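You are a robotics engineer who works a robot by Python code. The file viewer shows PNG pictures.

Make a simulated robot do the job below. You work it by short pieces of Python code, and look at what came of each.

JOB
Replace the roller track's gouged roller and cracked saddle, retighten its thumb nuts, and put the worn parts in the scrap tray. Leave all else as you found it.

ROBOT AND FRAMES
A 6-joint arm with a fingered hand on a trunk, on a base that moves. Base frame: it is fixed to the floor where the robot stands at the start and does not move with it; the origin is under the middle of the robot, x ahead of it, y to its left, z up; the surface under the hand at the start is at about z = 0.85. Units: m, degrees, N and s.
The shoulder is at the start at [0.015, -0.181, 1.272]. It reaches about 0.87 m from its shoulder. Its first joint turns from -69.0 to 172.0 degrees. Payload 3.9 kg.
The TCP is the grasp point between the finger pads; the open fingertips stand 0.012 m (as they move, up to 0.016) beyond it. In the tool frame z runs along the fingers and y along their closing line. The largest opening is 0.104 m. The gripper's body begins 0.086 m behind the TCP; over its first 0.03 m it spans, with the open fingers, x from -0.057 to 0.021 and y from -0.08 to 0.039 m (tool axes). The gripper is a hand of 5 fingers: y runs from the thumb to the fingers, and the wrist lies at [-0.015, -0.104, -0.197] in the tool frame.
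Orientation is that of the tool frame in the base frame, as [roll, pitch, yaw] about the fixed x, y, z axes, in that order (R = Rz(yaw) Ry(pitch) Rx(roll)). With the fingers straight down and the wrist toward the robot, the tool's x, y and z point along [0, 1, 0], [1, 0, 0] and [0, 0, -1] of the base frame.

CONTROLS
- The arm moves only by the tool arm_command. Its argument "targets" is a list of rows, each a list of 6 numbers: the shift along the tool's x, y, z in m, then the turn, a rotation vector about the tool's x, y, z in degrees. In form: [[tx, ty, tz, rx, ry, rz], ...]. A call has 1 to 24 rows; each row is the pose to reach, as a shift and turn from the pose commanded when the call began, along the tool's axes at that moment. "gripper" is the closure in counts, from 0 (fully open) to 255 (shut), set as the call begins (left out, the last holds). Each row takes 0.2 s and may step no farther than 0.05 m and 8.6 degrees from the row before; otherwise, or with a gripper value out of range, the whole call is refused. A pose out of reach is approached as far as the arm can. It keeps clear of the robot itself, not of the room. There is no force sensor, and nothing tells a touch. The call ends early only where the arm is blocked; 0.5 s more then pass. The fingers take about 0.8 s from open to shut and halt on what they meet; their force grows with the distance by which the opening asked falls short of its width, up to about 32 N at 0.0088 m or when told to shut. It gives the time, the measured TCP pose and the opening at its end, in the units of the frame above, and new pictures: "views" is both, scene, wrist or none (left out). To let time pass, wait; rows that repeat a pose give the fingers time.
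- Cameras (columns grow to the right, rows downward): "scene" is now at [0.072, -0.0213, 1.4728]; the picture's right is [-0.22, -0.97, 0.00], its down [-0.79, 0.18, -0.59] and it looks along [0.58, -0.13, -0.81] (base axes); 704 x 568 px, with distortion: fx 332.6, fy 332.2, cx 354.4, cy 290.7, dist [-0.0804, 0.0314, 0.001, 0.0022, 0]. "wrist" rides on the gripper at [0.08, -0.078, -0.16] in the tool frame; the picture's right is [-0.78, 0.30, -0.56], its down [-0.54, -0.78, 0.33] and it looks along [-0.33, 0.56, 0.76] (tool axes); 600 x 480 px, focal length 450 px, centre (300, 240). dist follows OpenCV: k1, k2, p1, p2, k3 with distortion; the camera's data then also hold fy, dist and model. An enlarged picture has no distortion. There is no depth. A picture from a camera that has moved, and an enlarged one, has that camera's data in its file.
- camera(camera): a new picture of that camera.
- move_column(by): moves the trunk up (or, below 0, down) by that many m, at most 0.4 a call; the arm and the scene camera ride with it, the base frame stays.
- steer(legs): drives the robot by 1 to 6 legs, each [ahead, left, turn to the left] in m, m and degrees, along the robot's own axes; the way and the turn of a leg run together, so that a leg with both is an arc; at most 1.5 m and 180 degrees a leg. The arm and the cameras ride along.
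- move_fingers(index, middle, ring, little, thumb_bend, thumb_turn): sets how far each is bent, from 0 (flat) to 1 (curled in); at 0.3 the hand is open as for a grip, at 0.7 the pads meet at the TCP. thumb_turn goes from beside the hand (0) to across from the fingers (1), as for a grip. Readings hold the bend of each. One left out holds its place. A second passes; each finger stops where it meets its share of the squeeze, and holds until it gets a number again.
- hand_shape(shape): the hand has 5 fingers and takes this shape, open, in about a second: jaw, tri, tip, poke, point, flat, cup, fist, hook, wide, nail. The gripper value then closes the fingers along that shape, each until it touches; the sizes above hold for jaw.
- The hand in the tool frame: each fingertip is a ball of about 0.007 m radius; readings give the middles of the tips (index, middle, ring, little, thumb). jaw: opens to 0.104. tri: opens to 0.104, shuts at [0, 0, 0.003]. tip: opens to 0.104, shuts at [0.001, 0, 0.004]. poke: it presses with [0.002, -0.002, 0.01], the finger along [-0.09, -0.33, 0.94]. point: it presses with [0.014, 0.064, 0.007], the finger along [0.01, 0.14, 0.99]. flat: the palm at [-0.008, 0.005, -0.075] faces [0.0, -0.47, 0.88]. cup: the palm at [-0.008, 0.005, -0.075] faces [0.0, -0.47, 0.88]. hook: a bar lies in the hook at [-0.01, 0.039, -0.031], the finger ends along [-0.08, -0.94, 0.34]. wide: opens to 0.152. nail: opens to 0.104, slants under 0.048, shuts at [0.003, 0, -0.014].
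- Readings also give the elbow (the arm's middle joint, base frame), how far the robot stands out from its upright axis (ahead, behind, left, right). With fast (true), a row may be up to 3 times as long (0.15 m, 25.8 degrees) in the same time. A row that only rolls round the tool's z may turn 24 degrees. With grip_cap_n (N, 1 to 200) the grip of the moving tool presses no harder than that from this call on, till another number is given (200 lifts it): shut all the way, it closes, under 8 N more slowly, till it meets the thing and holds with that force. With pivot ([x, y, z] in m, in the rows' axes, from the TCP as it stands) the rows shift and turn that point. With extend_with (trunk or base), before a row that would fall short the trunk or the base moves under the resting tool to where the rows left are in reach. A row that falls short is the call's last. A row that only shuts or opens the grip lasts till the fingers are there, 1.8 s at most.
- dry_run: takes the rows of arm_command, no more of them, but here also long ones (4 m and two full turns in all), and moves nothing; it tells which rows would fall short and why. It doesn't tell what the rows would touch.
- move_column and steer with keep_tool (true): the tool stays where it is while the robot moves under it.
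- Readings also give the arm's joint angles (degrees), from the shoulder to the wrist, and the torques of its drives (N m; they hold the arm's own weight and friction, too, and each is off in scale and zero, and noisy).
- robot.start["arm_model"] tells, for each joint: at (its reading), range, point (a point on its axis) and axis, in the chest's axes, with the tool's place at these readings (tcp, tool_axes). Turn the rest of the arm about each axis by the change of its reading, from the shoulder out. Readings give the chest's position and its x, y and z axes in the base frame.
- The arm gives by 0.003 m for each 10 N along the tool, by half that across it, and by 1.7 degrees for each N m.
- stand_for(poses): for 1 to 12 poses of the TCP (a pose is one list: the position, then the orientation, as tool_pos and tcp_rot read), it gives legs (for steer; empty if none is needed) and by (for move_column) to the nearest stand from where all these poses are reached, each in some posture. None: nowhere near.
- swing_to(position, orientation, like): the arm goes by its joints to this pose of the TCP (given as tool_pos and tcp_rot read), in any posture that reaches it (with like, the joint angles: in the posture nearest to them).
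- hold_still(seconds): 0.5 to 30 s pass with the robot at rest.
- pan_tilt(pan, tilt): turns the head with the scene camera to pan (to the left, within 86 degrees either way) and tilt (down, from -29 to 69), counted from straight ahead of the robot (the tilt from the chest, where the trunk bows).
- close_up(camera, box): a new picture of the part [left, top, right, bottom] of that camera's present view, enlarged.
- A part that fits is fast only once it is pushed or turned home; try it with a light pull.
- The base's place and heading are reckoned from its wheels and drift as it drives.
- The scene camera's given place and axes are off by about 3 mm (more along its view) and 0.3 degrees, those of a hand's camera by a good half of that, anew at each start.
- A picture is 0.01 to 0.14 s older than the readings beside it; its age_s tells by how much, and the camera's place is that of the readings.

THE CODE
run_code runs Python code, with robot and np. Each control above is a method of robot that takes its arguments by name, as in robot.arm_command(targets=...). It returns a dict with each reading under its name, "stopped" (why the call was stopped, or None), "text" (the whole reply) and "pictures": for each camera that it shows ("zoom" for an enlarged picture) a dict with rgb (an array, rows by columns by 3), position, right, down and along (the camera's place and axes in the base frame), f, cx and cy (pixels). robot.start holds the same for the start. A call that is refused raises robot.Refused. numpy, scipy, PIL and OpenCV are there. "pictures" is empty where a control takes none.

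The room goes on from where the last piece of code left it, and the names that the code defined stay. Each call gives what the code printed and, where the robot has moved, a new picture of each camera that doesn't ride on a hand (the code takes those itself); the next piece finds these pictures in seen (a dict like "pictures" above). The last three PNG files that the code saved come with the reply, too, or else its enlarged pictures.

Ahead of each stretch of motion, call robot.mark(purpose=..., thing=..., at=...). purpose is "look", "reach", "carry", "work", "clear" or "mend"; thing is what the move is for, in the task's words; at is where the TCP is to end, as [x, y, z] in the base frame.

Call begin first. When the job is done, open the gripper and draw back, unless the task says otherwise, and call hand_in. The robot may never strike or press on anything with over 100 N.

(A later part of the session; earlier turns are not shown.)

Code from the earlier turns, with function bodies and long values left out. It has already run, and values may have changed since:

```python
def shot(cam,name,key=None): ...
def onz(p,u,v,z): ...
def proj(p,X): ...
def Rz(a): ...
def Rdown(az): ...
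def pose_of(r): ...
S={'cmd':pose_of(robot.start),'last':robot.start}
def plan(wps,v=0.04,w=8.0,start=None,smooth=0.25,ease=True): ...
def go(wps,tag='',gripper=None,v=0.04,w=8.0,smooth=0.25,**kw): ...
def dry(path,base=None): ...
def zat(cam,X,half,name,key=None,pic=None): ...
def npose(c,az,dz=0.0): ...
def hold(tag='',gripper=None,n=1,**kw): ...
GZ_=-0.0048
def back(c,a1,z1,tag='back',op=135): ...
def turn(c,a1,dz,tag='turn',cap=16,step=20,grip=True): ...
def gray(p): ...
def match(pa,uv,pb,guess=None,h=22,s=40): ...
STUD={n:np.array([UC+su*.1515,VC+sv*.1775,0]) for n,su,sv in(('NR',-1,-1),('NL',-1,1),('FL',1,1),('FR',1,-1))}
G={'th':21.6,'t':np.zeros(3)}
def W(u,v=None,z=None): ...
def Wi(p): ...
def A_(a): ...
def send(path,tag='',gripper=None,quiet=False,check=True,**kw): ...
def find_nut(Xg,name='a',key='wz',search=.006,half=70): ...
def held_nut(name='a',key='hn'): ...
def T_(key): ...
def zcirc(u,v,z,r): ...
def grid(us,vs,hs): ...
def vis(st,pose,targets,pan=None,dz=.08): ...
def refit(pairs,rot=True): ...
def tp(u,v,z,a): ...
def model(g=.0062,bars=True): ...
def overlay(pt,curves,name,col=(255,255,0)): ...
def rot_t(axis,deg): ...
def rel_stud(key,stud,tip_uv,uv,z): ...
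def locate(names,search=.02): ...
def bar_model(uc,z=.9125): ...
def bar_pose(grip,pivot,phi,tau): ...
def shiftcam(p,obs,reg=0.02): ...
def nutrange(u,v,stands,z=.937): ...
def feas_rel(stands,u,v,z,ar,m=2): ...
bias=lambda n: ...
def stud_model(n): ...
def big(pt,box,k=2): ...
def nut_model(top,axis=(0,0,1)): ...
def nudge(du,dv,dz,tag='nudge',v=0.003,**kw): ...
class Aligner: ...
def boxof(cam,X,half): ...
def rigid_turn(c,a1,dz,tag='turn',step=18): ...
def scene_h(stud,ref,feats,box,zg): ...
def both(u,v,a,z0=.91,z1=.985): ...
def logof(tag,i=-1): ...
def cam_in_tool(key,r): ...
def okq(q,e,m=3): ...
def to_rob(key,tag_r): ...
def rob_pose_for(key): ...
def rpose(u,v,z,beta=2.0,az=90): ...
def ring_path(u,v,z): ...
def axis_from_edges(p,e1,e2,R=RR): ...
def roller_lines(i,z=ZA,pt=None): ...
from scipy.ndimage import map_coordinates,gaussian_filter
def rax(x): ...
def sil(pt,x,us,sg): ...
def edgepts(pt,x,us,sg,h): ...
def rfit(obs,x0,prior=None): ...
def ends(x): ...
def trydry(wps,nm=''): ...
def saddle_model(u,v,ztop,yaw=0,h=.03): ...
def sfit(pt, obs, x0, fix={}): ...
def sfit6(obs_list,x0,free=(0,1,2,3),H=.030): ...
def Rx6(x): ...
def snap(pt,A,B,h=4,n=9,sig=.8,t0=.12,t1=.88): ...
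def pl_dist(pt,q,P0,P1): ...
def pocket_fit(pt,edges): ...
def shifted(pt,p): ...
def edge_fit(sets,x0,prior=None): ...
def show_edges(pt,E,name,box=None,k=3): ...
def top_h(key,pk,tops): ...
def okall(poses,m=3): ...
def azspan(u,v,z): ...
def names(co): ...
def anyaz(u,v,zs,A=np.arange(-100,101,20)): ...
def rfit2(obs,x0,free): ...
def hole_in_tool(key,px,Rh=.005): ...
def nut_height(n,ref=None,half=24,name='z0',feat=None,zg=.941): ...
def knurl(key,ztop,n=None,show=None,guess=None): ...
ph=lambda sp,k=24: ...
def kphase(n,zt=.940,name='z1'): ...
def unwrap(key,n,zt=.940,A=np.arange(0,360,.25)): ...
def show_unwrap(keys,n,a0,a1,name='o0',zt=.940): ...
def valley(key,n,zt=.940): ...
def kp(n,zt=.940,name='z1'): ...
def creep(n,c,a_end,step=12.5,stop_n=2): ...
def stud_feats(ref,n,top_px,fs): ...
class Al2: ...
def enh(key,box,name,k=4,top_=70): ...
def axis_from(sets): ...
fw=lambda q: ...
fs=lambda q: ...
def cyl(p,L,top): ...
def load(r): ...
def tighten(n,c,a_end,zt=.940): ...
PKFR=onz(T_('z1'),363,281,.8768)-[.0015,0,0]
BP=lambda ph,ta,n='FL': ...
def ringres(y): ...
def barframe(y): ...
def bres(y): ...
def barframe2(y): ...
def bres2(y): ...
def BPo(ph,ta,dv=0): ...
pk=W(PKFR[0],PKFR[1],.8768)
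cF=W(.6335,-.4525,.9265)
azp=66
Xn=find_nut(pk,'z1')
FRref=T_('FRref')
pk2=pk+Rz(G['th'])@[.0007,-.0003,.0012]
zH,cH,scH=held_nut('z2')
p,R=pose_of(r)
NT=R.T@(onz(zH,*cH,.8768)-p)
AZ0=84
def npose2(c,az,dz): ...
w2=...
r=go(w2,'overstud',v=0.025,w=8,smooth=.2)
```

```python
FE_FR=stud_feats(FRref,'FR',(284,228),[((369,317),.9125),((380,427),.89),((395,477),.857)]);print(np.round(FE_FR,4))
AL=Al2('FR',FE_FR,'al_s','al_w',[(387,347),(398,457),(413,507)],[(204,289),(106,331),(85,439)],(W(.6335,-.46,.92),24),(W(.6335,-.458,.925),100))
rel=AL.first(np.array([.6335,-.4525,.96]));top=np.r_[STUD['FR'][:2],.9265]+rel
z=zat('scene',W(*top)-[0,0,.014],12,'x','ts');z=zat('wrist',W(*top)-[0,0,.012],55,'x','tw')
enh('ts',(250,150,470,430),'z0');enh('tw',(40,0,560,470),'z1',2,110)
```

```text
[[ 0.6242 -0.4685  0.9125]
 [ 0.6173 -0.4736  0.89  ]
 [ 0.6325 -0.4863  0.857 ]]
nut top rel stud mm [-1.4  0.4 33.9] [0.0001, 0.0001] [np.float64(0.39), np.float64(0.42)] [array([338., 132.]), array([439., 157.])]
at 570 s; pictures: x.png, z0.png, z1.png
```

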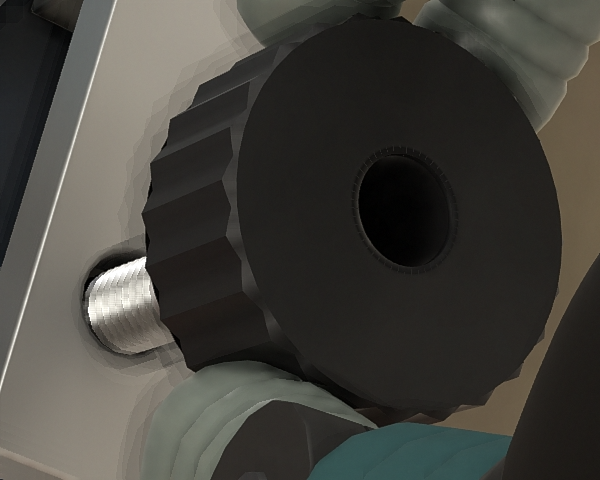

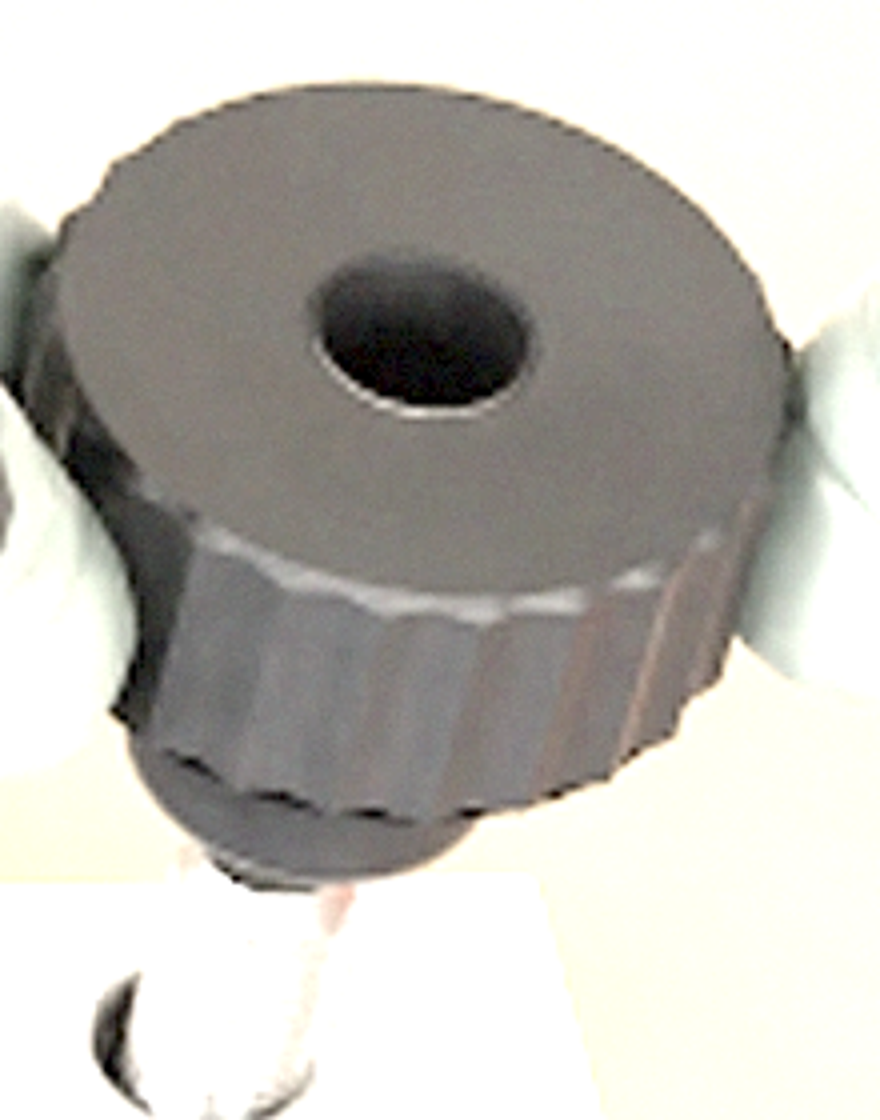

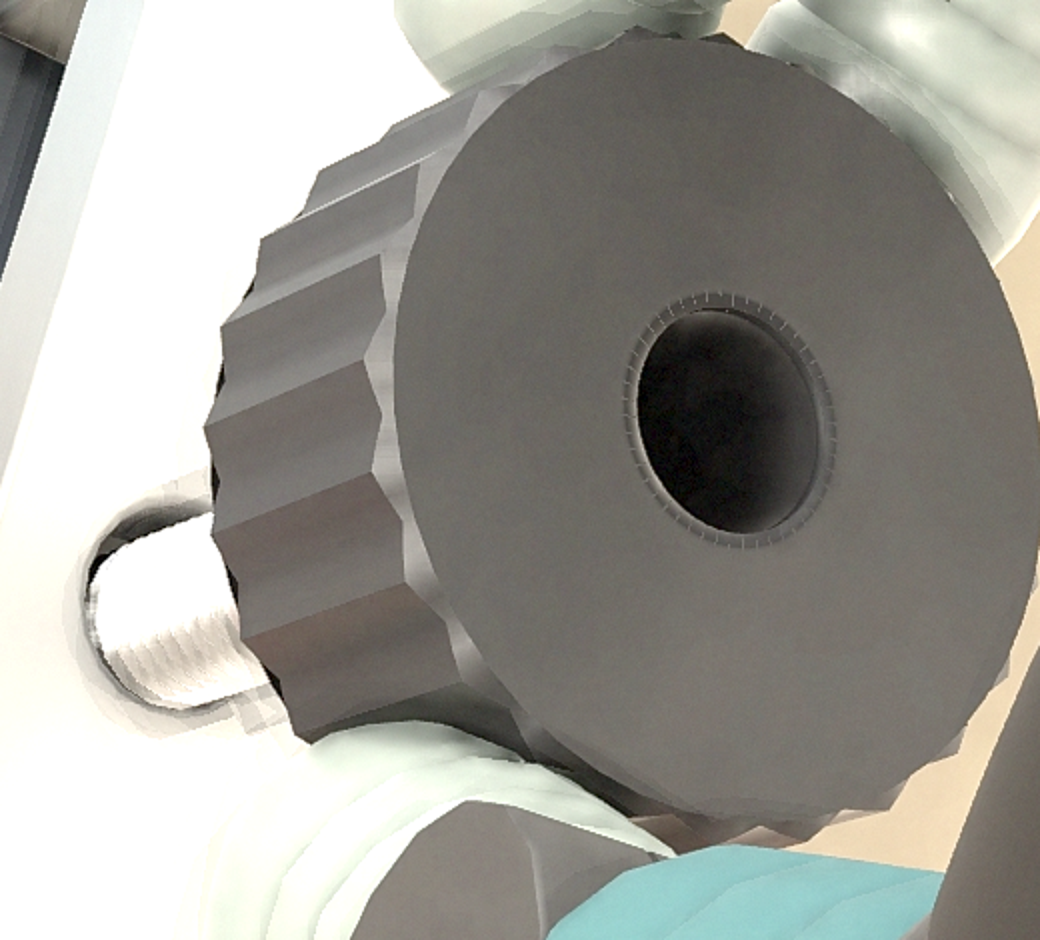

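```python
Lw=[(fw(a_),fw(b_)) for a_,b_ in[((381,255),(221,327)),((362,360),(204,428)),((370,472),(212,535)),((404,582),(240,640)),((461,680),(296,735))]]
Ls=[(fs(a_),fs(b_)) for a_,b_ in[((194,545),(148,740)),((285,592),(240,785)),((383,618),(338,812)),((483,625),(436,820)),((577,614),(527,803)),((662,592),(612,775))]]
ax_,e=axis_from([(T_('tw'),Lw),(T_('ts'),Ls)]);print(ax_,e);print(cyl(T_('tw'),Lw,top)[0][:2] if False else '')
p=T_('ts');d_=onz(p,*fs((302,755)),top[2]-.0265)-onz(p,*fs((425,330)),top[2]);print('foot-top by scene',(d_*1e3).round(1),'by ridges',(-ax_*26.5).round(1))
FO=np.r_[(-ax_[:2]*.0265+d_[:2])/2,0];print(FO)
f_=rel+FO
r=nudge(-f_[0],-f_[1],-(rel[2]-.0278),'centre',v=.003)
rel=AL.meas(np.array([.6335,-.4525,.954]),False);print('foot',((rel+FO)*1e3).round(2))
```

```text
[0.0089 0.0191 0.9998] [ 0.2 -0.1 -0.1  0.2 -0.2  0.1 -0.2 -0.5 -0.3  0.4  0.5]

foot-top by scene [  0.    0.3 -26.5] by ridges [ -0.2  -0.5 -26.5]
[-0.0001 -0.0001  0.    ]
centre t570.6 p [ 0.7624 -0.1836  0.9481] az105.6 err mm [ 0.2 -0.5 -0.8] deg [ 0.77 -0.51 -0.09] w 0.0255 tq [9.89, 15.47, -0.4, 3.85, 0.07, 0.29, 0.01] 
scene features 3
wrist features 3
nut top rel stud mm [-1.3 -1.  27.7] [0.0002, 0.0002] [np.float64(0.4), np.float64(0.42)] [array([340., 157.]), array([412., 169.])]
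foot [-1.42 -1.12 27.68]
at 571 s; pictures: scene, x.png
```

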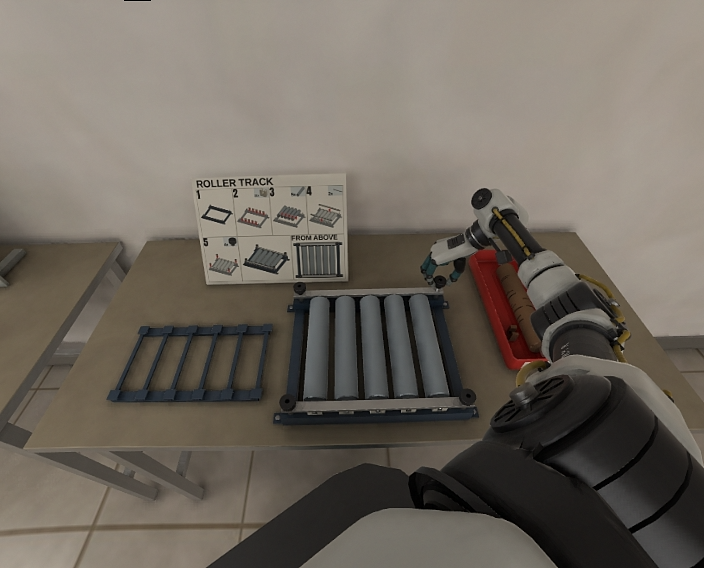

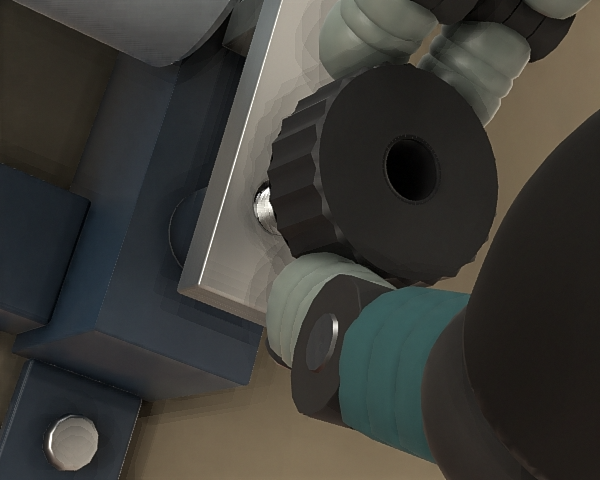

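```python
r=nudge(.001,.0008,-.0004,'centre',v=.003)
rel=AL.meas(np.array([.6335,-.4525,.954]),False);print('foot',((rel+FO)*1e3).round(2))
```

```text
centre t571.2 p [ 0.7626 -0.1809  0.9488] az105.5 err mm [-0.3  1.1  0.3] deg [ 0.77 -0.51 -0.19] w 0.0255 tq [10.82, 14.21, -0.43, 3.97, -0.01, 0.11, 0.02] 
scene features 3
wrist features 3
nut top rel stud mm [-0.1 -0.7 27.3] [0.0002, 0.0002] [np.float64(0.38), np.float64(0.42)] [array([336., 153.]), array([418., 180.])]
foot [-0.21 -0.8  27.29]
at 571 s; pictures: scene, x.png
```

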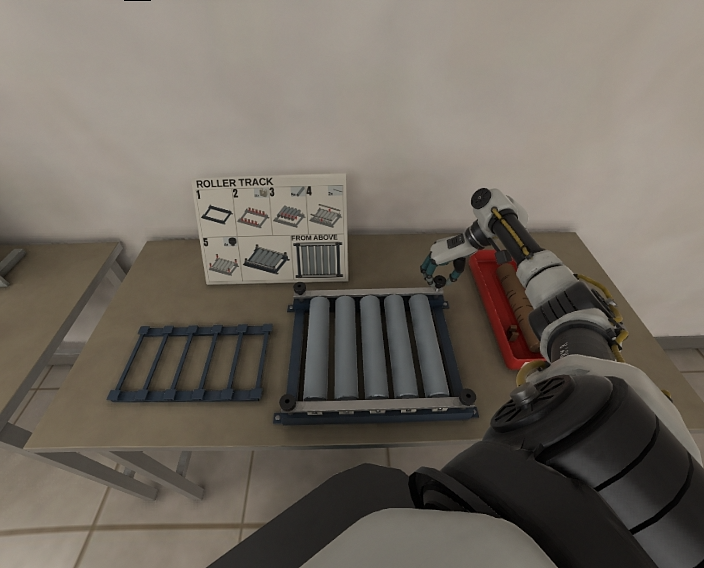

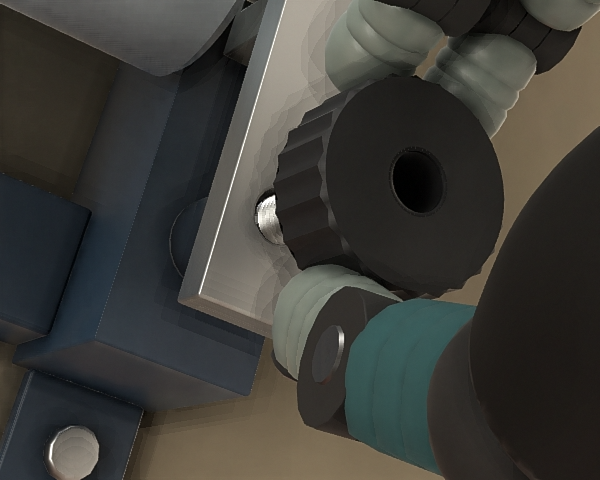

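```python
p0,R0=S['cmd'];M_=Rz(G['th'])
r=send([(p0+M_@[.0001,.0006,dz],R0) for dz in(-.0002,-.001,-.002,-.0035)],'down')
rel=AL.meas(np.array([.6335,-.4525,.951]),False);print('foot',((rel+FO)*1e3).round(2))
```

```text
down t572.5 p [ 0.7639 -0.1817  0.9476] az105.5 err mm [ 1.2 -0.3  2.6] deg [ 0.79 -0.61 -0.18] w 0.0252 tq [8.45, 12.95, -0.31, 3.31, 0.0, 0.06, 0.05] 
scene features 3
wrist features 2
nut top rel stud mm [ 1.5 -0.6 26.5] [0.0, 0.0] [np.float64(0.4), np.float64(0.41)] [array([347., 149.]), array([431., 175.])]
foot [ 1.38 -0.71 26.49]
at 573 s; pictures: scene, x.png
```

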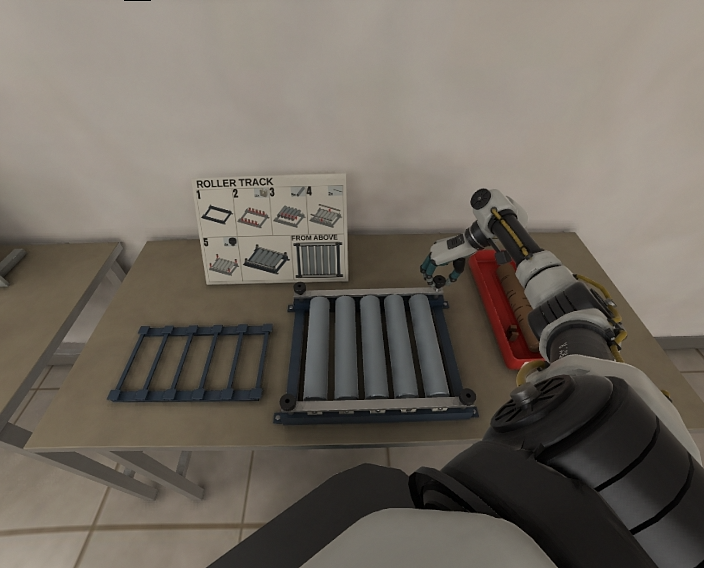

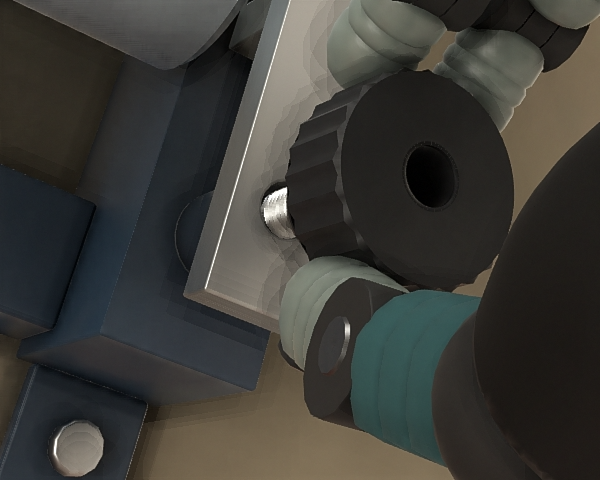

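```python
top=np.r_[STUD['FR'][:2],.9265]+rel
z=zat('scene',W(.6335,-.46,.92),24,'x','ts');p=T_('ts');obs=[]
for X,uv in zip(AL.FE,AL.px[0]):
    m,q=match(AL.ref[0],np.array(uv,float),p,guess=np.array(proj(p,X))+np.array(uv)-np.array(proj(AL.ref[0],X)),h=14,s=25);obs.append((X,*m))
q_=shiftcam(p,obs,.01)
def boss_fit(q_,zf):
    g=gaussian_filter(gray(q_).astype(float),.8);A=np.radians(np.arange(95,250,5));ring=np.c_[np.cos(A),np.sin(A),0*A];best=[]
    for rr in np.arange(.0072,.0083,.0001):
        for du in np.arange(-.0025,.00251,.0001):
            for dv in np.arange(-.0025,.00251,.0001):
                c=np.r_[STUD['FR'][:2]+[du,dv],zf];I=lambda r_:map_coordinates(g,proj(q_,c+ring*r_)[:,::-1].T,order=1)
                i,o=I(rr-.0003),I(rr+.0003);best.append((((o-i)/(o+i+10)).mean(),du,dv,rr))
    best.sort(reverse=True);return np.round(np.array(best[:4])*[1,1e3,1e3,1e3],2)
qq=big(q_,(220,130,440,350),4);overlay(qq,[zcirc(*STUD['FR'][:2],.9265,.0078),zcirc(*STUD['FR'][:2],.9265,.004),zcirc(*STUD['FR'][:2],.918,.004),zcirc(*top,.0152)],'o0')
print(boss_fit(q_,.9265))
```

```text
[[ 0.4  1.2 -0.9  7.9]
 [ 0.4  1.1 -0.9  7.8]
 [ 0.4  1.  -0.9  7.8]
 [ 0.4  0.9 -0.9  7.7]]
at 573 s; pictures: x.png, o0.png
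```

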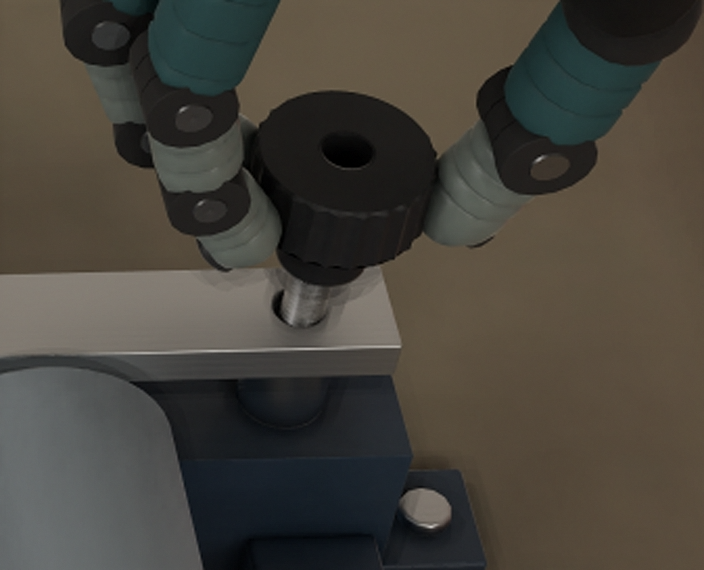

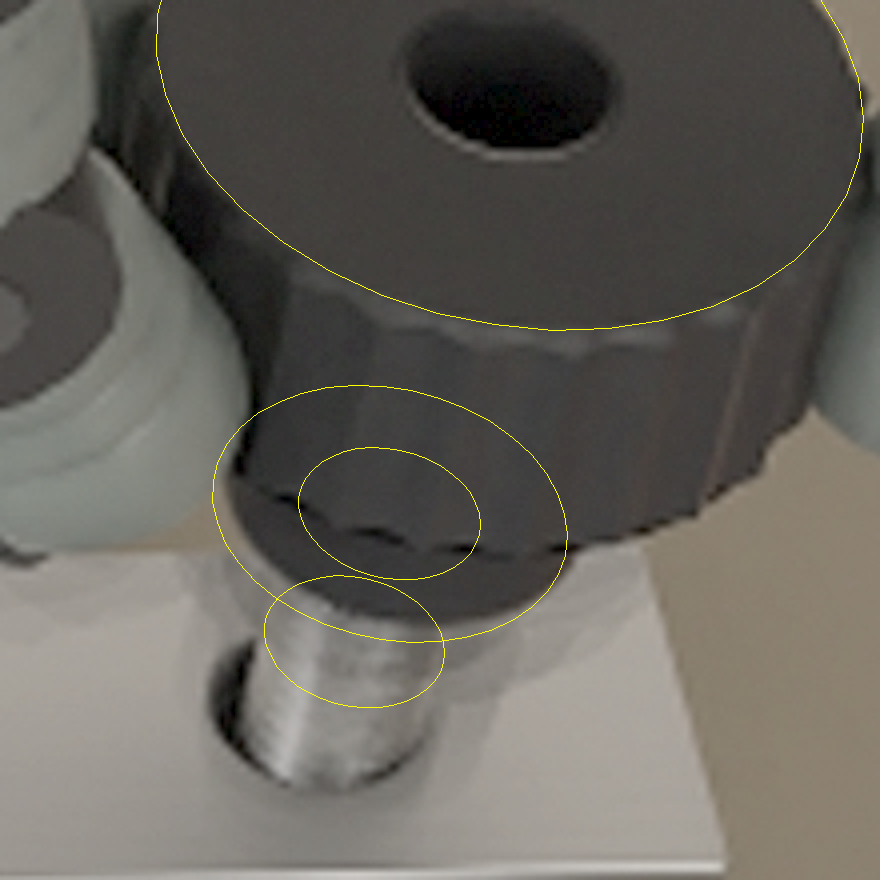

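```python
robot.mark(purpose='mend',thing='far right thumb nut',at=list(cF+[0,0,.022]))
p0,R0=S['cmd']
r=send([(p0+M_@d_,R0) for d_ in([0,.0001,.0028],[-.0004,.0006,.003])],'free')
rel=AL.meas(np.array([.6335,-.4525,.953]),False);print('foot',((rel+FO)*1e3).round(2))
```

```text
free t573.4 p [ 0.7614 -0.1818  0.9465] az105.6 err mm [-0.7 -0.8 -1.5] deg [ 0.77 -0.51 -0.09] w 0.0244 tq [10.22, 14.27, -0.45, 3.97, -0.09, 0.27, 0.0] 
scene features 3
wrist features 3
nut top rel stud mm [-0.5  0.5 25.7] [0.0002, 0.0002] [np.float64(0.39), np.float64(0.42)] [array([329., 161.]), array([415., 164.])]
foot [-0.55  0.4  25.71]
at 573 s; pictures: scene, x.png
```

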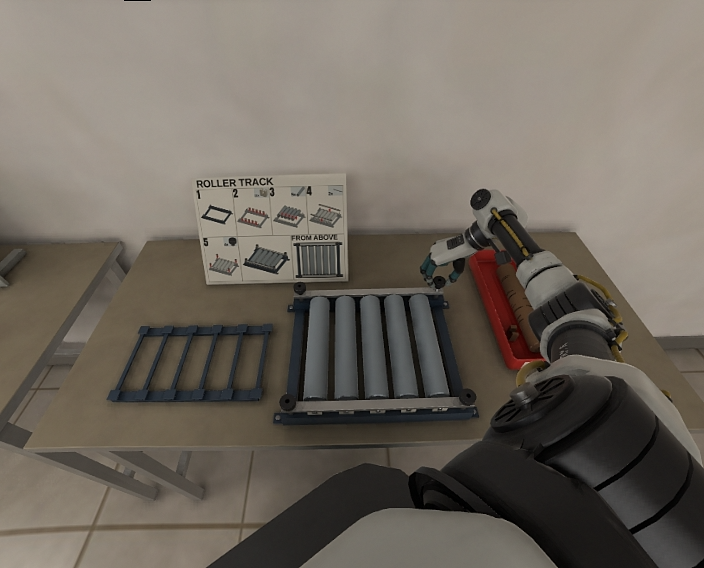

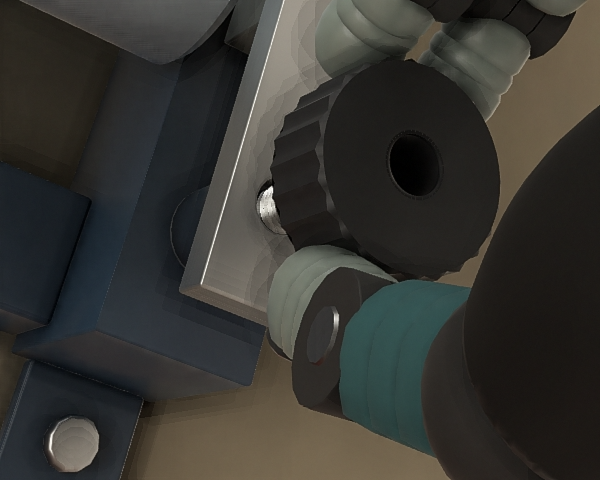

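```python
robot.mark(purpose='carry',thing='far right thumb nut',at=list(cF+[0,0,.012]))
r=nudge(.0002,-.0001,-.0105,'down',v=.003)
rel=AL.meas(np.array([.6335,-.4525,.944]),False)
p,R=pose_of(r);print('cmd',Wi(S['cmd'][0]),'read',Wi(p))
zH,cH,scH=held_nut('z1');print('nut in tool',R.T@(onz(zH,*cH,p[2]+.0055)-p),scH)
```

```text
down t575.0 p [ 0.763  -0.1812  0.9391] az105.6 err mm [ 0.6 -0.2  1.6] deg [ 0.79 -0.61 -0.08] w 0.025 tq [10.0, 13.66, -0.65, 3.7, -0.15, 0.71, -0.1] 
scene features 3
wrist features 3
nut top rel stud mm [-1.   0.6 18.1] [0.0002, 0.0002] [np.float64(0.39), np.float64(0.41)] [array([333., 193.]), array([400., 175.])]
cmd [ 0.6332 -0.4517  0.9375] read [ 0.6337 -0.4521  0.9391]
nut in tool [-0.0009 -0.     -0.0055] 0.4203920777878737
at 575 s; pictures: scene, x.png, z1.png
```

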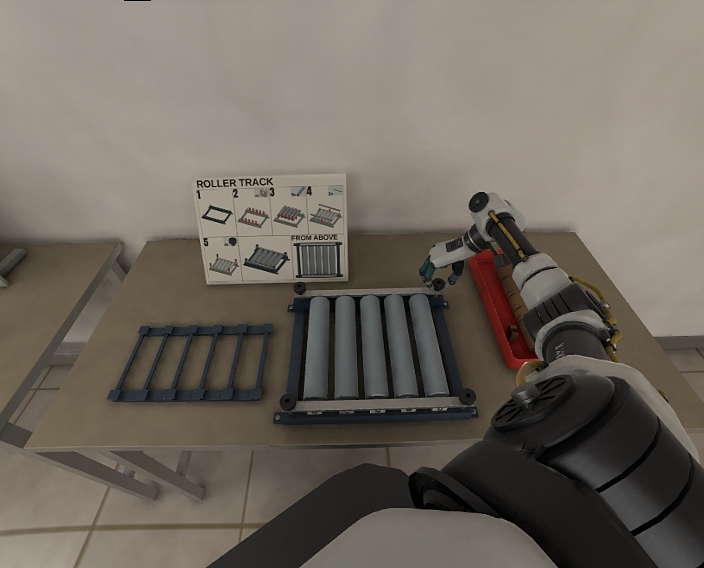

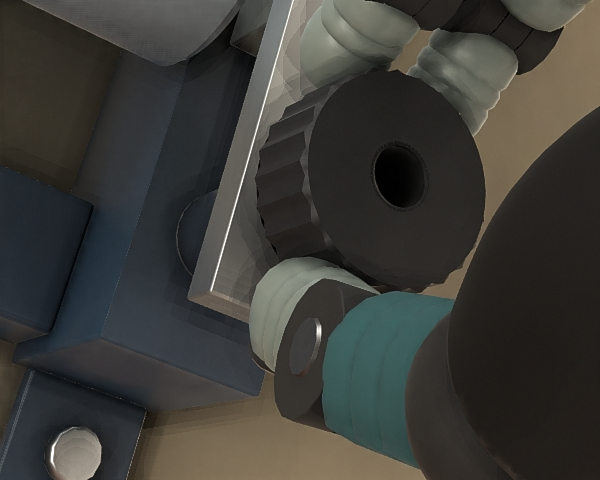

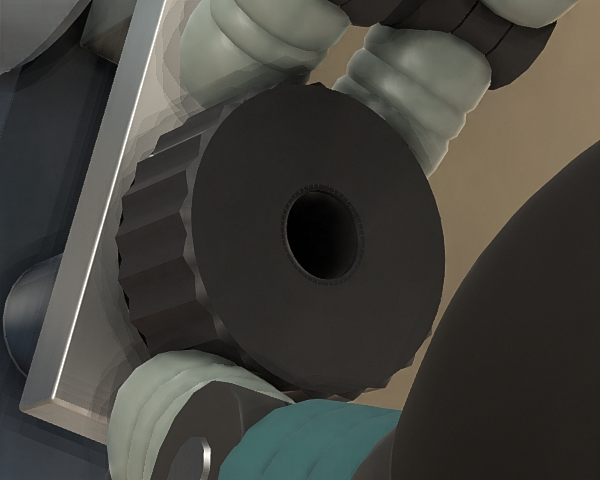

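```python
cF=W(.6338,-.4523,.9432);S['az']=A_(AZ0)
robot.mark(purpose='work',thing='far right thumb nut',at=list(cF+[0,0,GZ_]))
r=rigid_turn(cF,A_(-120),-.0007,'s1');print(load(r),Wi(pose_of(r)[0]))
r=back(cF,A_(AZ0),GZ_,op=130)
FRfeat=[(np.array(px,float),X) for px,X in zip([(369,317),(380,427),(395,477)],FE_FR)]
print(nut_height('FR',FRref,feat=FRfeat,name='z0',zg=.943))
Xn=find_nut(W(.6335,-.4525,.9425),'z1');p,R=pose_of(r);print('nut in tool',R.T@(Xn-p))
```

```text
s1 t578.2 p [ 0.7669 -0.1809  0.9371] az-98.2 err mm [3.1 1.  0.3] deg [ 0.64 -0.5   0.11] w 0.025 tq [13.12, 7.62, -0.64, 3.52, -0.89, -1.54, 0.0] 
(np.float64(0.12), [[0.0092, 0.0171], [-0.0083, 0.0189], [0.0001, -0.0209]]) [ 0.6374 -0.4533  0.9371]
back t582.4 p [ 0.7641 -0.1827  0.9374] az105.9 err mm [ 1.7 -0.5 -1. ] deg [ 0.71 -0.32  0.21] w 0.0501 tq [10.76, 13.96, -0.44, 3.95, -0.01, 0.15, 0.1] 
(array([ 0.6335, -0.4524,  0.9426]), 3, np.float64(0.38))
nut px [320.5 233.8] score 0.41 off mm [0.5 0.6 0. ]
nut in tool [ 0.0001  0.0019 -0.0051]
at 582 s; pictures: scene, z0.png, z1.png
```

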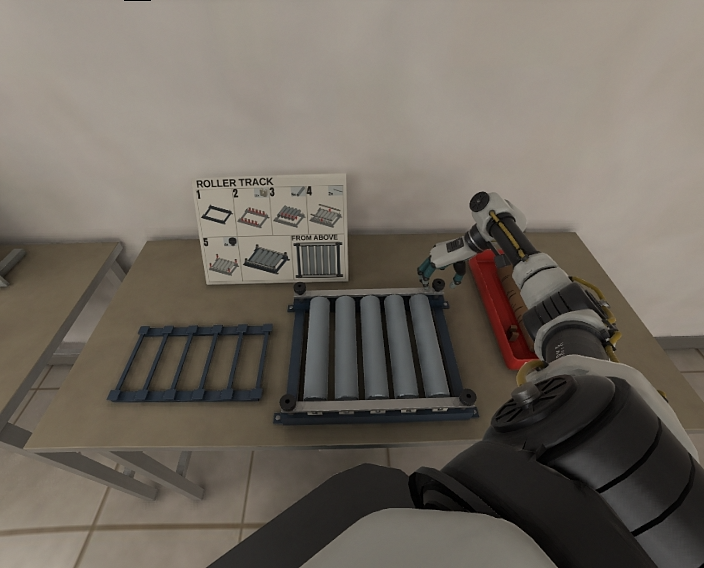

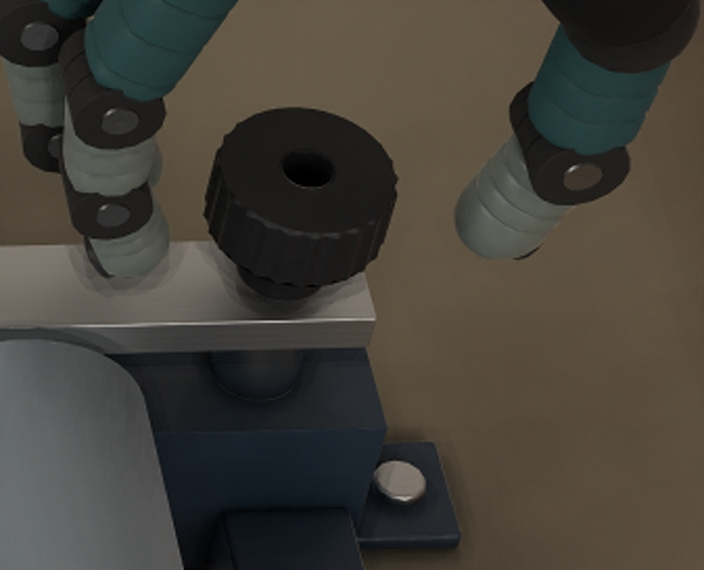

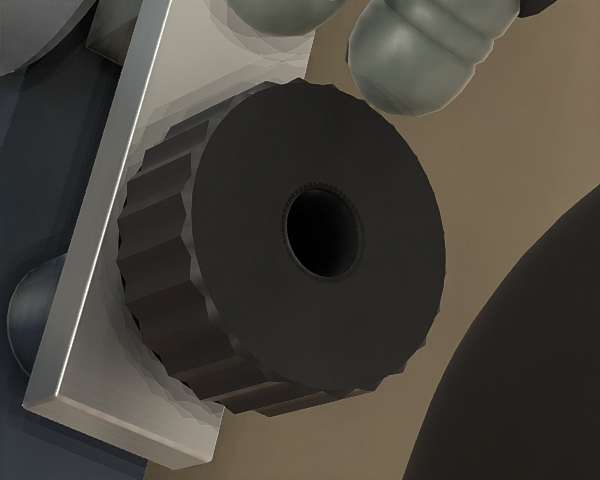

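```python
cF=W(.6335,-.4521,.9432);zc=GZ_-.0003
for k in range(4):
    r=turn(cF,A_(-120),-.0007,'s%d'%(k+2));print('  ',load(r));zc-=.0007;ld=load(r)
    r=back(cF,A_(AZ0),zc,op=130);print('  ',nut_height('FR',FRref,feat=FRfeat,name='z0',zg=.9415))
    if ld[1][2][0]<-.004:break
```

```text
s2 t587.2 p [ 0.7653 -0.1796  0.9371] az-98.6 err mm [ 1.4  1.1 -0.6] deg [ 0.47 -0.27 -0.29] w 0.0226 tq [14.86, 8.12, -0.36, 4.78, -1.69, -0.71, 0.21] 
   (np.float64(-0.29), [[0.0097, 0.0171], [-0.0088, 0.0194], [-0.0001, -0.0193]])
back t591.6 p [ 0.7628 -0.1834  0.9366] az105.8 err mm [ 0.8 -1.2 -0.8] deg [ 0.59 -0.25  0.11] w 0.0515 tq [10.66, 13.87, -0.46, 4.14, 0.01, 0.11, 0.02] 
   (array([ 0.6335, -0.4525,  0.9418]), 3, np.float64(0.37))
s3 t596.6 p [ 0.7643 -0.1791  0.9364] az-98.1 err mm [ 0.4  1.6 -0.3] deg [ 0.57 -0.28  0.21] w 0.0239 tq [14.34, 8.85, -0.34, 5.39, -1.47, -0.5, 0.08] 
   (np.float64(0.21), [[0.0087, 0.017], [-0.0096, 0.0179], [0.0, -0.0204]])
back t600.6 p [ 0.7628 -0.1815  0.9351] az105.8 err mm [ 0.8  0.7 -1.6] deg [ 0.62 -0.35  0.11] w 0.0514 tq [10.44, 14.34, -0.27, 3.94, 0.11, 0.17, 0.08] 
   (array([ 0.6335, -0.4525,  0.9411]), 3, np.float64(0.38))
s4 t605.5 p [ 0.7671 -0.1796  0.9356] az-98.1 err mm [ 3.2  1.1 -0.4] deg [ 0.61 -0.69  0.21] w 0.0243 tq [13.51, 10.14, -0.35, 4.23, -1.83, -1.51, 0.19] 
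   (np.float64(0.22), [[0.0095, 0.0175], [-0.0095, 0.02], [-0.0014, -0.0188]])
back t609.9 p [ 0.7634 -0.1817  0.9359] az105.8 err mm [ 1.4  0.5 -0.1] deg [ 0.63 -0.03  0.11] w 0.051 tq [10.11, 14.14, -0.69, 4.42, 0.04, 0.23, 0.1] 
   (array([ 0.6335, -0.4525,  0.9404]), 3, np.float64(0.39))
s5 t614.7 p [ 0.765  -0.1794  0.9353] az-98.6 err mm [1.1 1.3 0. ] deg [ 0.37 -0.26 -0.29] w 0.0258 tq [14.2, 9.36, -0.19, 4.59, -1.94, -1.21, 0.17] 
   (np.float64(-0.29), [[0.0083, 0.0183], [-0.0081, 0.0204], [0.0, -0.0187]])
back t618.8 p [ 0.7634 -0.1819  0.9345] az105.9 err mm [ 1.4  0.3 -0.8] deg [ 0.55 -0.47  0.21] w 0.0508 tq [10.5, 13.85, -0.3, 4.25, -0.03, 0.17, 0.09] 
   (array([ 0.6335, -0.4525,  0.9398]), 3, np.float64(0.37))
at 619 s; pictures: scene, z0.png
```

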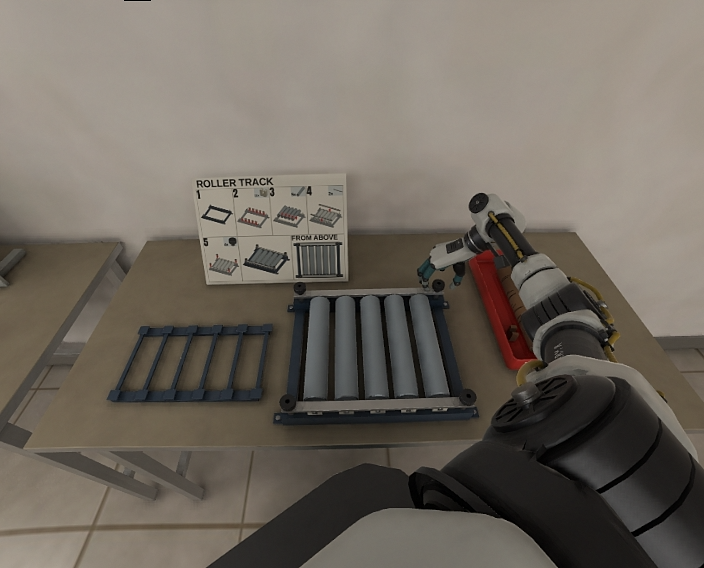

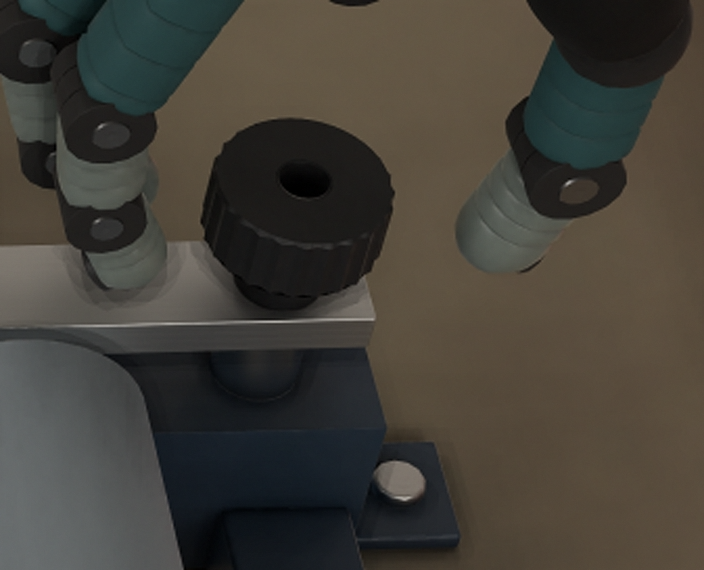

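```python
def tighten(n,c,a_end,zt=.940):
    v0=kp(n,zt);tot=0
    while True:
        e,f=load(S['last']);th=f[2][0]
        if e>=1.3 or (th<-.0078 and e>1.0):print('LOADED');return True
        if S['last']['grip_width']<.014:print('GRIP');return None
        step=30 if (th>-.002 and e<.35) else 20 if e<.55 else 12.5
        if S['az']-step<A_(a_end)-1e-6:print('range end');return False
        r=turn(c,S['az']-step,0,'tw',step=15,grip=False);v1=kp(n,zt);d=(v0-v1)%15
        d=max([c_ for c_ in(d-15,d,d+15,d+30) if c_<step+2.5]);v0=v1;tot+=d;print('   hand %.1f nut <=%.1f total %.1f'%(step,d,tot),load(r))
        if f[1][1]-r['fingertips'][1][1]>.005:print('SLIP');return None
r=turn(cF,A_(-6),-.0003,'s6',cap=32,step=18);print(load(r))
print(tighten('FR',cF,-122))
```

```text
s6 t622.2 p [ 0.7618 -0.1807  0.9342] az15.6 err mm [-0.1 -0.2 -0.8] deg [ 0.47 -0.18 -0.09] w 0.0204 tq [7.56, 14.61, -0.67, 2.37, -2.22, -0.15, -0.11] 
(np.float64(-0.09), [[0.0104, 0.0186], [-0.0102, 0.0196], [0.0012, -0.017]])
   valley 11.1 q 0.80 tips [[0.0104, 0.0186], [-0.0102, 0.0196], [0.0012, -0.017]]
tw t623.2 p [ 0.7621 -0.1791  0.9351] az-14.1 err mm [-0.3  1.   0.1] deg [ 0.82 -0.41  0.21] w 0.0198 tq [8.66, 13.53, -0.34, 3.69, -2.4, -0.3, 0.0] 
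   valley 12.6 q 0.80 tips [[0.0097, 0.0188], [-0.0088, 0.0193], [0.0004, -0.0178]]
   hand 30.0 nut <=28.5 total 28.5 (np.float64(0.21), [[0.0097, 0.0188], [-0.0088, 0.0193], [0.0004, -0.0178]])
tw t624.3 p [ 0.7643 -0.1771  0.9335] az-44.1 err mm [ 1.3  2.9 -1.5] deg [ 0.65 -0.63  0.21] w 0.0191 tq [8.54, 12.62, -0.27, 3.85, -2.54, -1.69, 0.02] 
   valley 11.2 q 0.66 tips [[0.0098, 0.0169], [-0.0075, 0.0194], [-0.0062, -0.0182]]
   hand 30.0 nut <=31.4 total 59.9 (np.float64(0.21), [[0.0098, 0.0169], [-0.0075, 0.0194], [-0.0062, -0.0182]])
tw t625.3 p [ 0.764  -0.178   0.9336] az-63.4 err mm [ 0.6  2.2 -1.4] deg [ 0.76 -0.63  0.91] w 0.019 tq [10.42, 11.56, -0.65, 4.02, -2.42, -2.05, 0.3] 
   valley 9.5 q 0.58 tips [[0.0109, 0.0175], [-0.0067, 0.0203], [-0.0055, -0.0179]]
   hand 20.0 nut <=16.7 total 76.6 (np.float64(0.92), [[0.0109, 0.0175], [-0.0067, 0.0203], [-0.0055, -0.0179]])
tw t626.0 p [ 0.7647 -0.1783  0.934 ] az-75.8 err mm [ 1.1  2.  -1. ] deg [ 0.46 -0.61  1.01] w 0.0191 tq [10.92, 10.1, -0.25, 4.12, -1.88, -2.61, 0.29] 
   valley 13.5 q 0.70 tips [[0.0109, 0.0175], [-0.0083, 0.0205], [-0.0061, -0.0179]]
   hand 12.5 nut <=11.0 total 87.6 (np.float64(1.01), [[0.0109, 0.0175], [-0.0083, 0.0205], [-0.0061, -0.0179]])
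tw t626.8 p [ 0.7645 -0.1888  0.9343] az-89.5 err mm [ 0.7 -8.3 -0.7] deg [ 0.01 -0.7  -0.19] w 0.0129 tq [18.03, 1.39, -0.27, 7.6, 0.17, -0.74, -0.15] 
   valley 12.6 q 0.81 tips [[0.0073, 0.0102], [-0.0103, 0.0088], [0.0161, 0.0124]]
   hand 12.5 nut <=0.9 total 88.5 (np.float64(-0.19), [[0.0073, 0.0102], [-0.0103, 0.0088], [0.0161, 0.0124]])
SLIP
None
at 627 s; pictures: scene, z1.png
```

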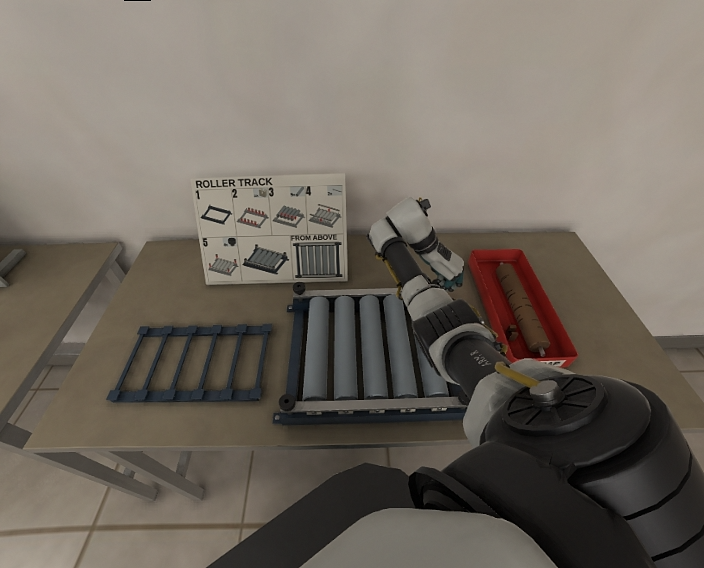

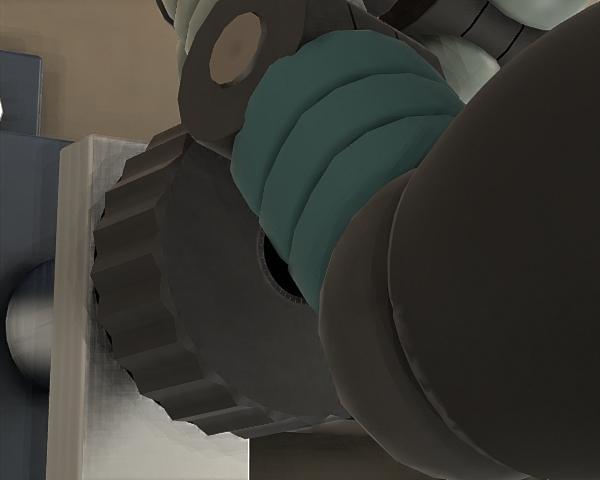

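```python
r=send([npose(cF,S['az'],zc+.003),npose(cF,S['az'],zc+.006),npose(cF,S['az'],zc+.007),npose(cF,S['az'],zc+.007)],'open',gripper=130)
print(r['grip_width'],load(r))
zc=GZ_-.0036
r=back(cF,A_(60),zc,op=130);v0=kp('FR');print(nut_height('FR',FRref,feat=FRfeat,name='z0',zg=.9395))
Xn=find_nut(W(.6335,-.4525,.9394),'z2');p,R=pose_of(r);print('nut in tool',R.T@(Xn-p))
```

```text
open t628.9 p [ 0.7696 -0.2027  0.9435] az-91.0 err mm [  5.8 -22.2   1.2] deg [-1.3 -1.3 -1.7] w 0.056 tq [24.45, -14.76, -0.47, 11.87, 4.75, 0.48, -1.29] 
clock: 628.9
tool_pos: [0.7696, -0.2027, 0.9435]
tcp_rot: [178.7, -1.3, -1.0]
grip_width: 0.056
shape: tri
bend: [0.51, 0.51, 0.95, 0.97, 0.39, 0.98]
fingertips: [[0.008, 0.0322, 0.004], [-0.0097, 0.0331, 0.0039], [-0.0252, -0.0067, -0.0563], [-0.0376, -0.0071, -0.0628], [0.01, -0.0076, -0.0019]]
joint angles: [36.3, 28.2, 0.0, 51.0, -10.6, -112.4, 122.1]
joint torques: [24.45, -14.76, -0.47, 11.87, 4.75, 0.48, -1.29]
elbow: [0.4666, -0.2184, 1.1339]
joints allow a turn about the tool's z of: [20.0, -210.0]
trunk travel left (down, up): [-0.453, 0.004]
robot x, y, heading: [0.0698, -0.1914, 54.9]
stands out: [0.538, 0.313, 0.284, 0.624]
chest position: [0.0623, -0.2267, 1.3492]
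chest axes: [[0.5771, 0.8166, 0.0023], [-0.8166, 0.5771, 0.0107], [0.0075, -0.008, 0.9999]]
head pan, tilt: [-35.0, 48.0]
Traceback (most recent call last):
  File "code242", line 1, in <module>
    r=send([npose(cF,S['az'],zc+.003),npose(cF,S['az'],zc+.006),npose(cF,S['az'],zc+.007),npose(cF,S['az'],zc+.007)],'open',gripper=130)
  File "code35", line 13, in send
    print(r['text']);raise RuntimeError('stopped or short')
                     ^^^^^^^^^^^^^^^^^^^^^^^^^^^^^^^^^^^^^^
RuntimeError: stopped or short
at 629 s; pictures: scene
```

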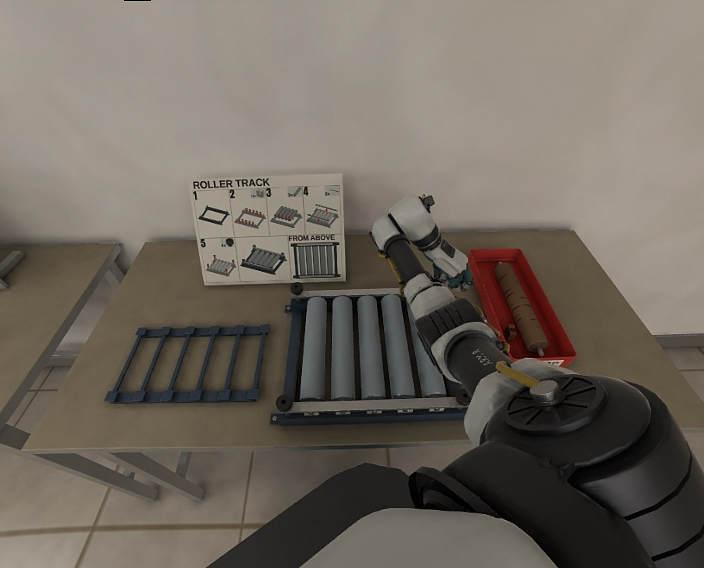

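```python
pw=shot('wrist','w0');z=zat('scene',W(.6335,-.47,.93),30,'z0')
p,R=pose_of(S['last']);print('nut in tool',R.T@(W(.6335,-.4525,.9394)-p),'thumb tip track',Wi(p+R@np.array(S['last']['fingertips'][4])),'tcp',Wi(p),'cmd',Wi(S['cmd'][0]))
```

```text
nut in tool [-0.0071 -0.0211  0.0035] thumb tip track [ 0.644  -0.4714  0.9455] tcp [ 0.6319 -0.4746  0.9435] cmd [ 0.6347 -0.4518  0.9423]
at 629 s; pictures: w0.png, z0.png
```

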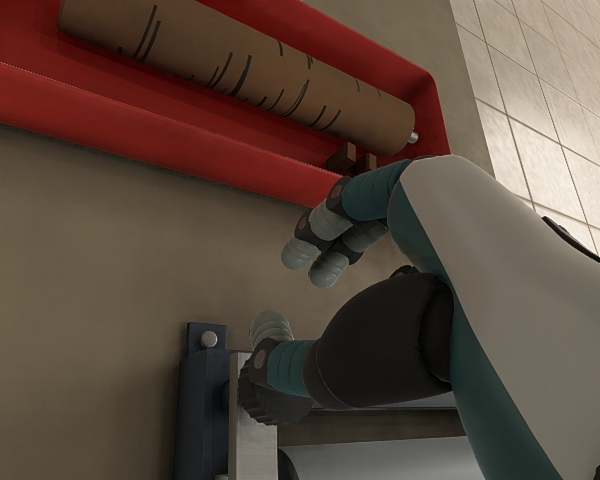

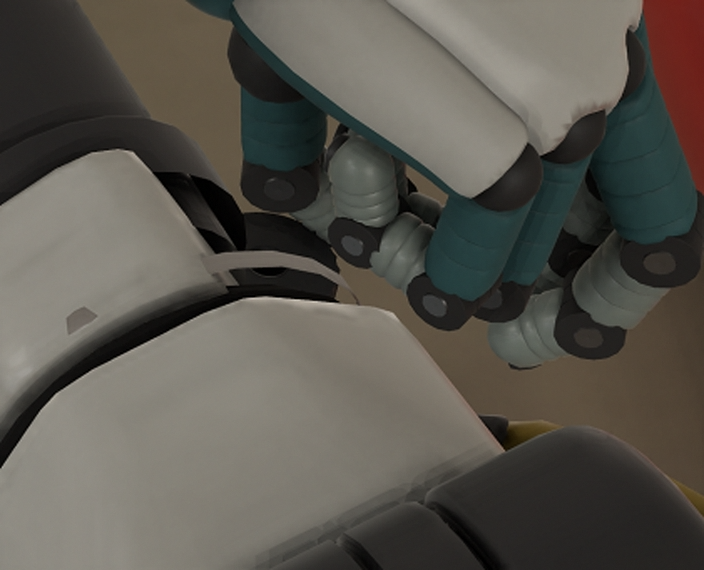

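```python
robot.mark(purpose='mend',thing='far right thumb nut',at=list(W(.632,-.495,.963)))
R0=S['cmd'][1]
r=send([(W(*q),R0) for q in[(.633,-.468,.9435),(.632,-.484,.946),(.632,-.495,.951),(.632,-.496,.958),(.632,-.494,.965)]],'unhook')
print(r['fingertips'],Wi(pose_of(r)[0]),r['robot x, y, heading'])
pw=shot('wrist','w0');z=zat('scene',W(.6335,-.47,.93),30,'z0')
```

```text
unhook t630.5 p [ 0.7779 -0.2221  0.9628] az-89.0 err mm [ 1.  -1.4 -2.2] deg [ 0.51 -0.39  0.31] w 0.0519 tq [13.89, 8.88, -0.53, 5.17, -1.38, -0.39, -0.02] 
[[0.008, 0.0322, 0.004], [-0.0097, 0.0331, 0.0039], [-0.0257, -0.0072, -0.055], [-0.0364, -0.008, -0.0626], [0.0006, -0.0337, 0.003]] [ 0.6324 -0.4957  0.9628] [0.0697, -0.1911, 54.9]
at 630 s; pictures: scene, w0.png, z0.png
```

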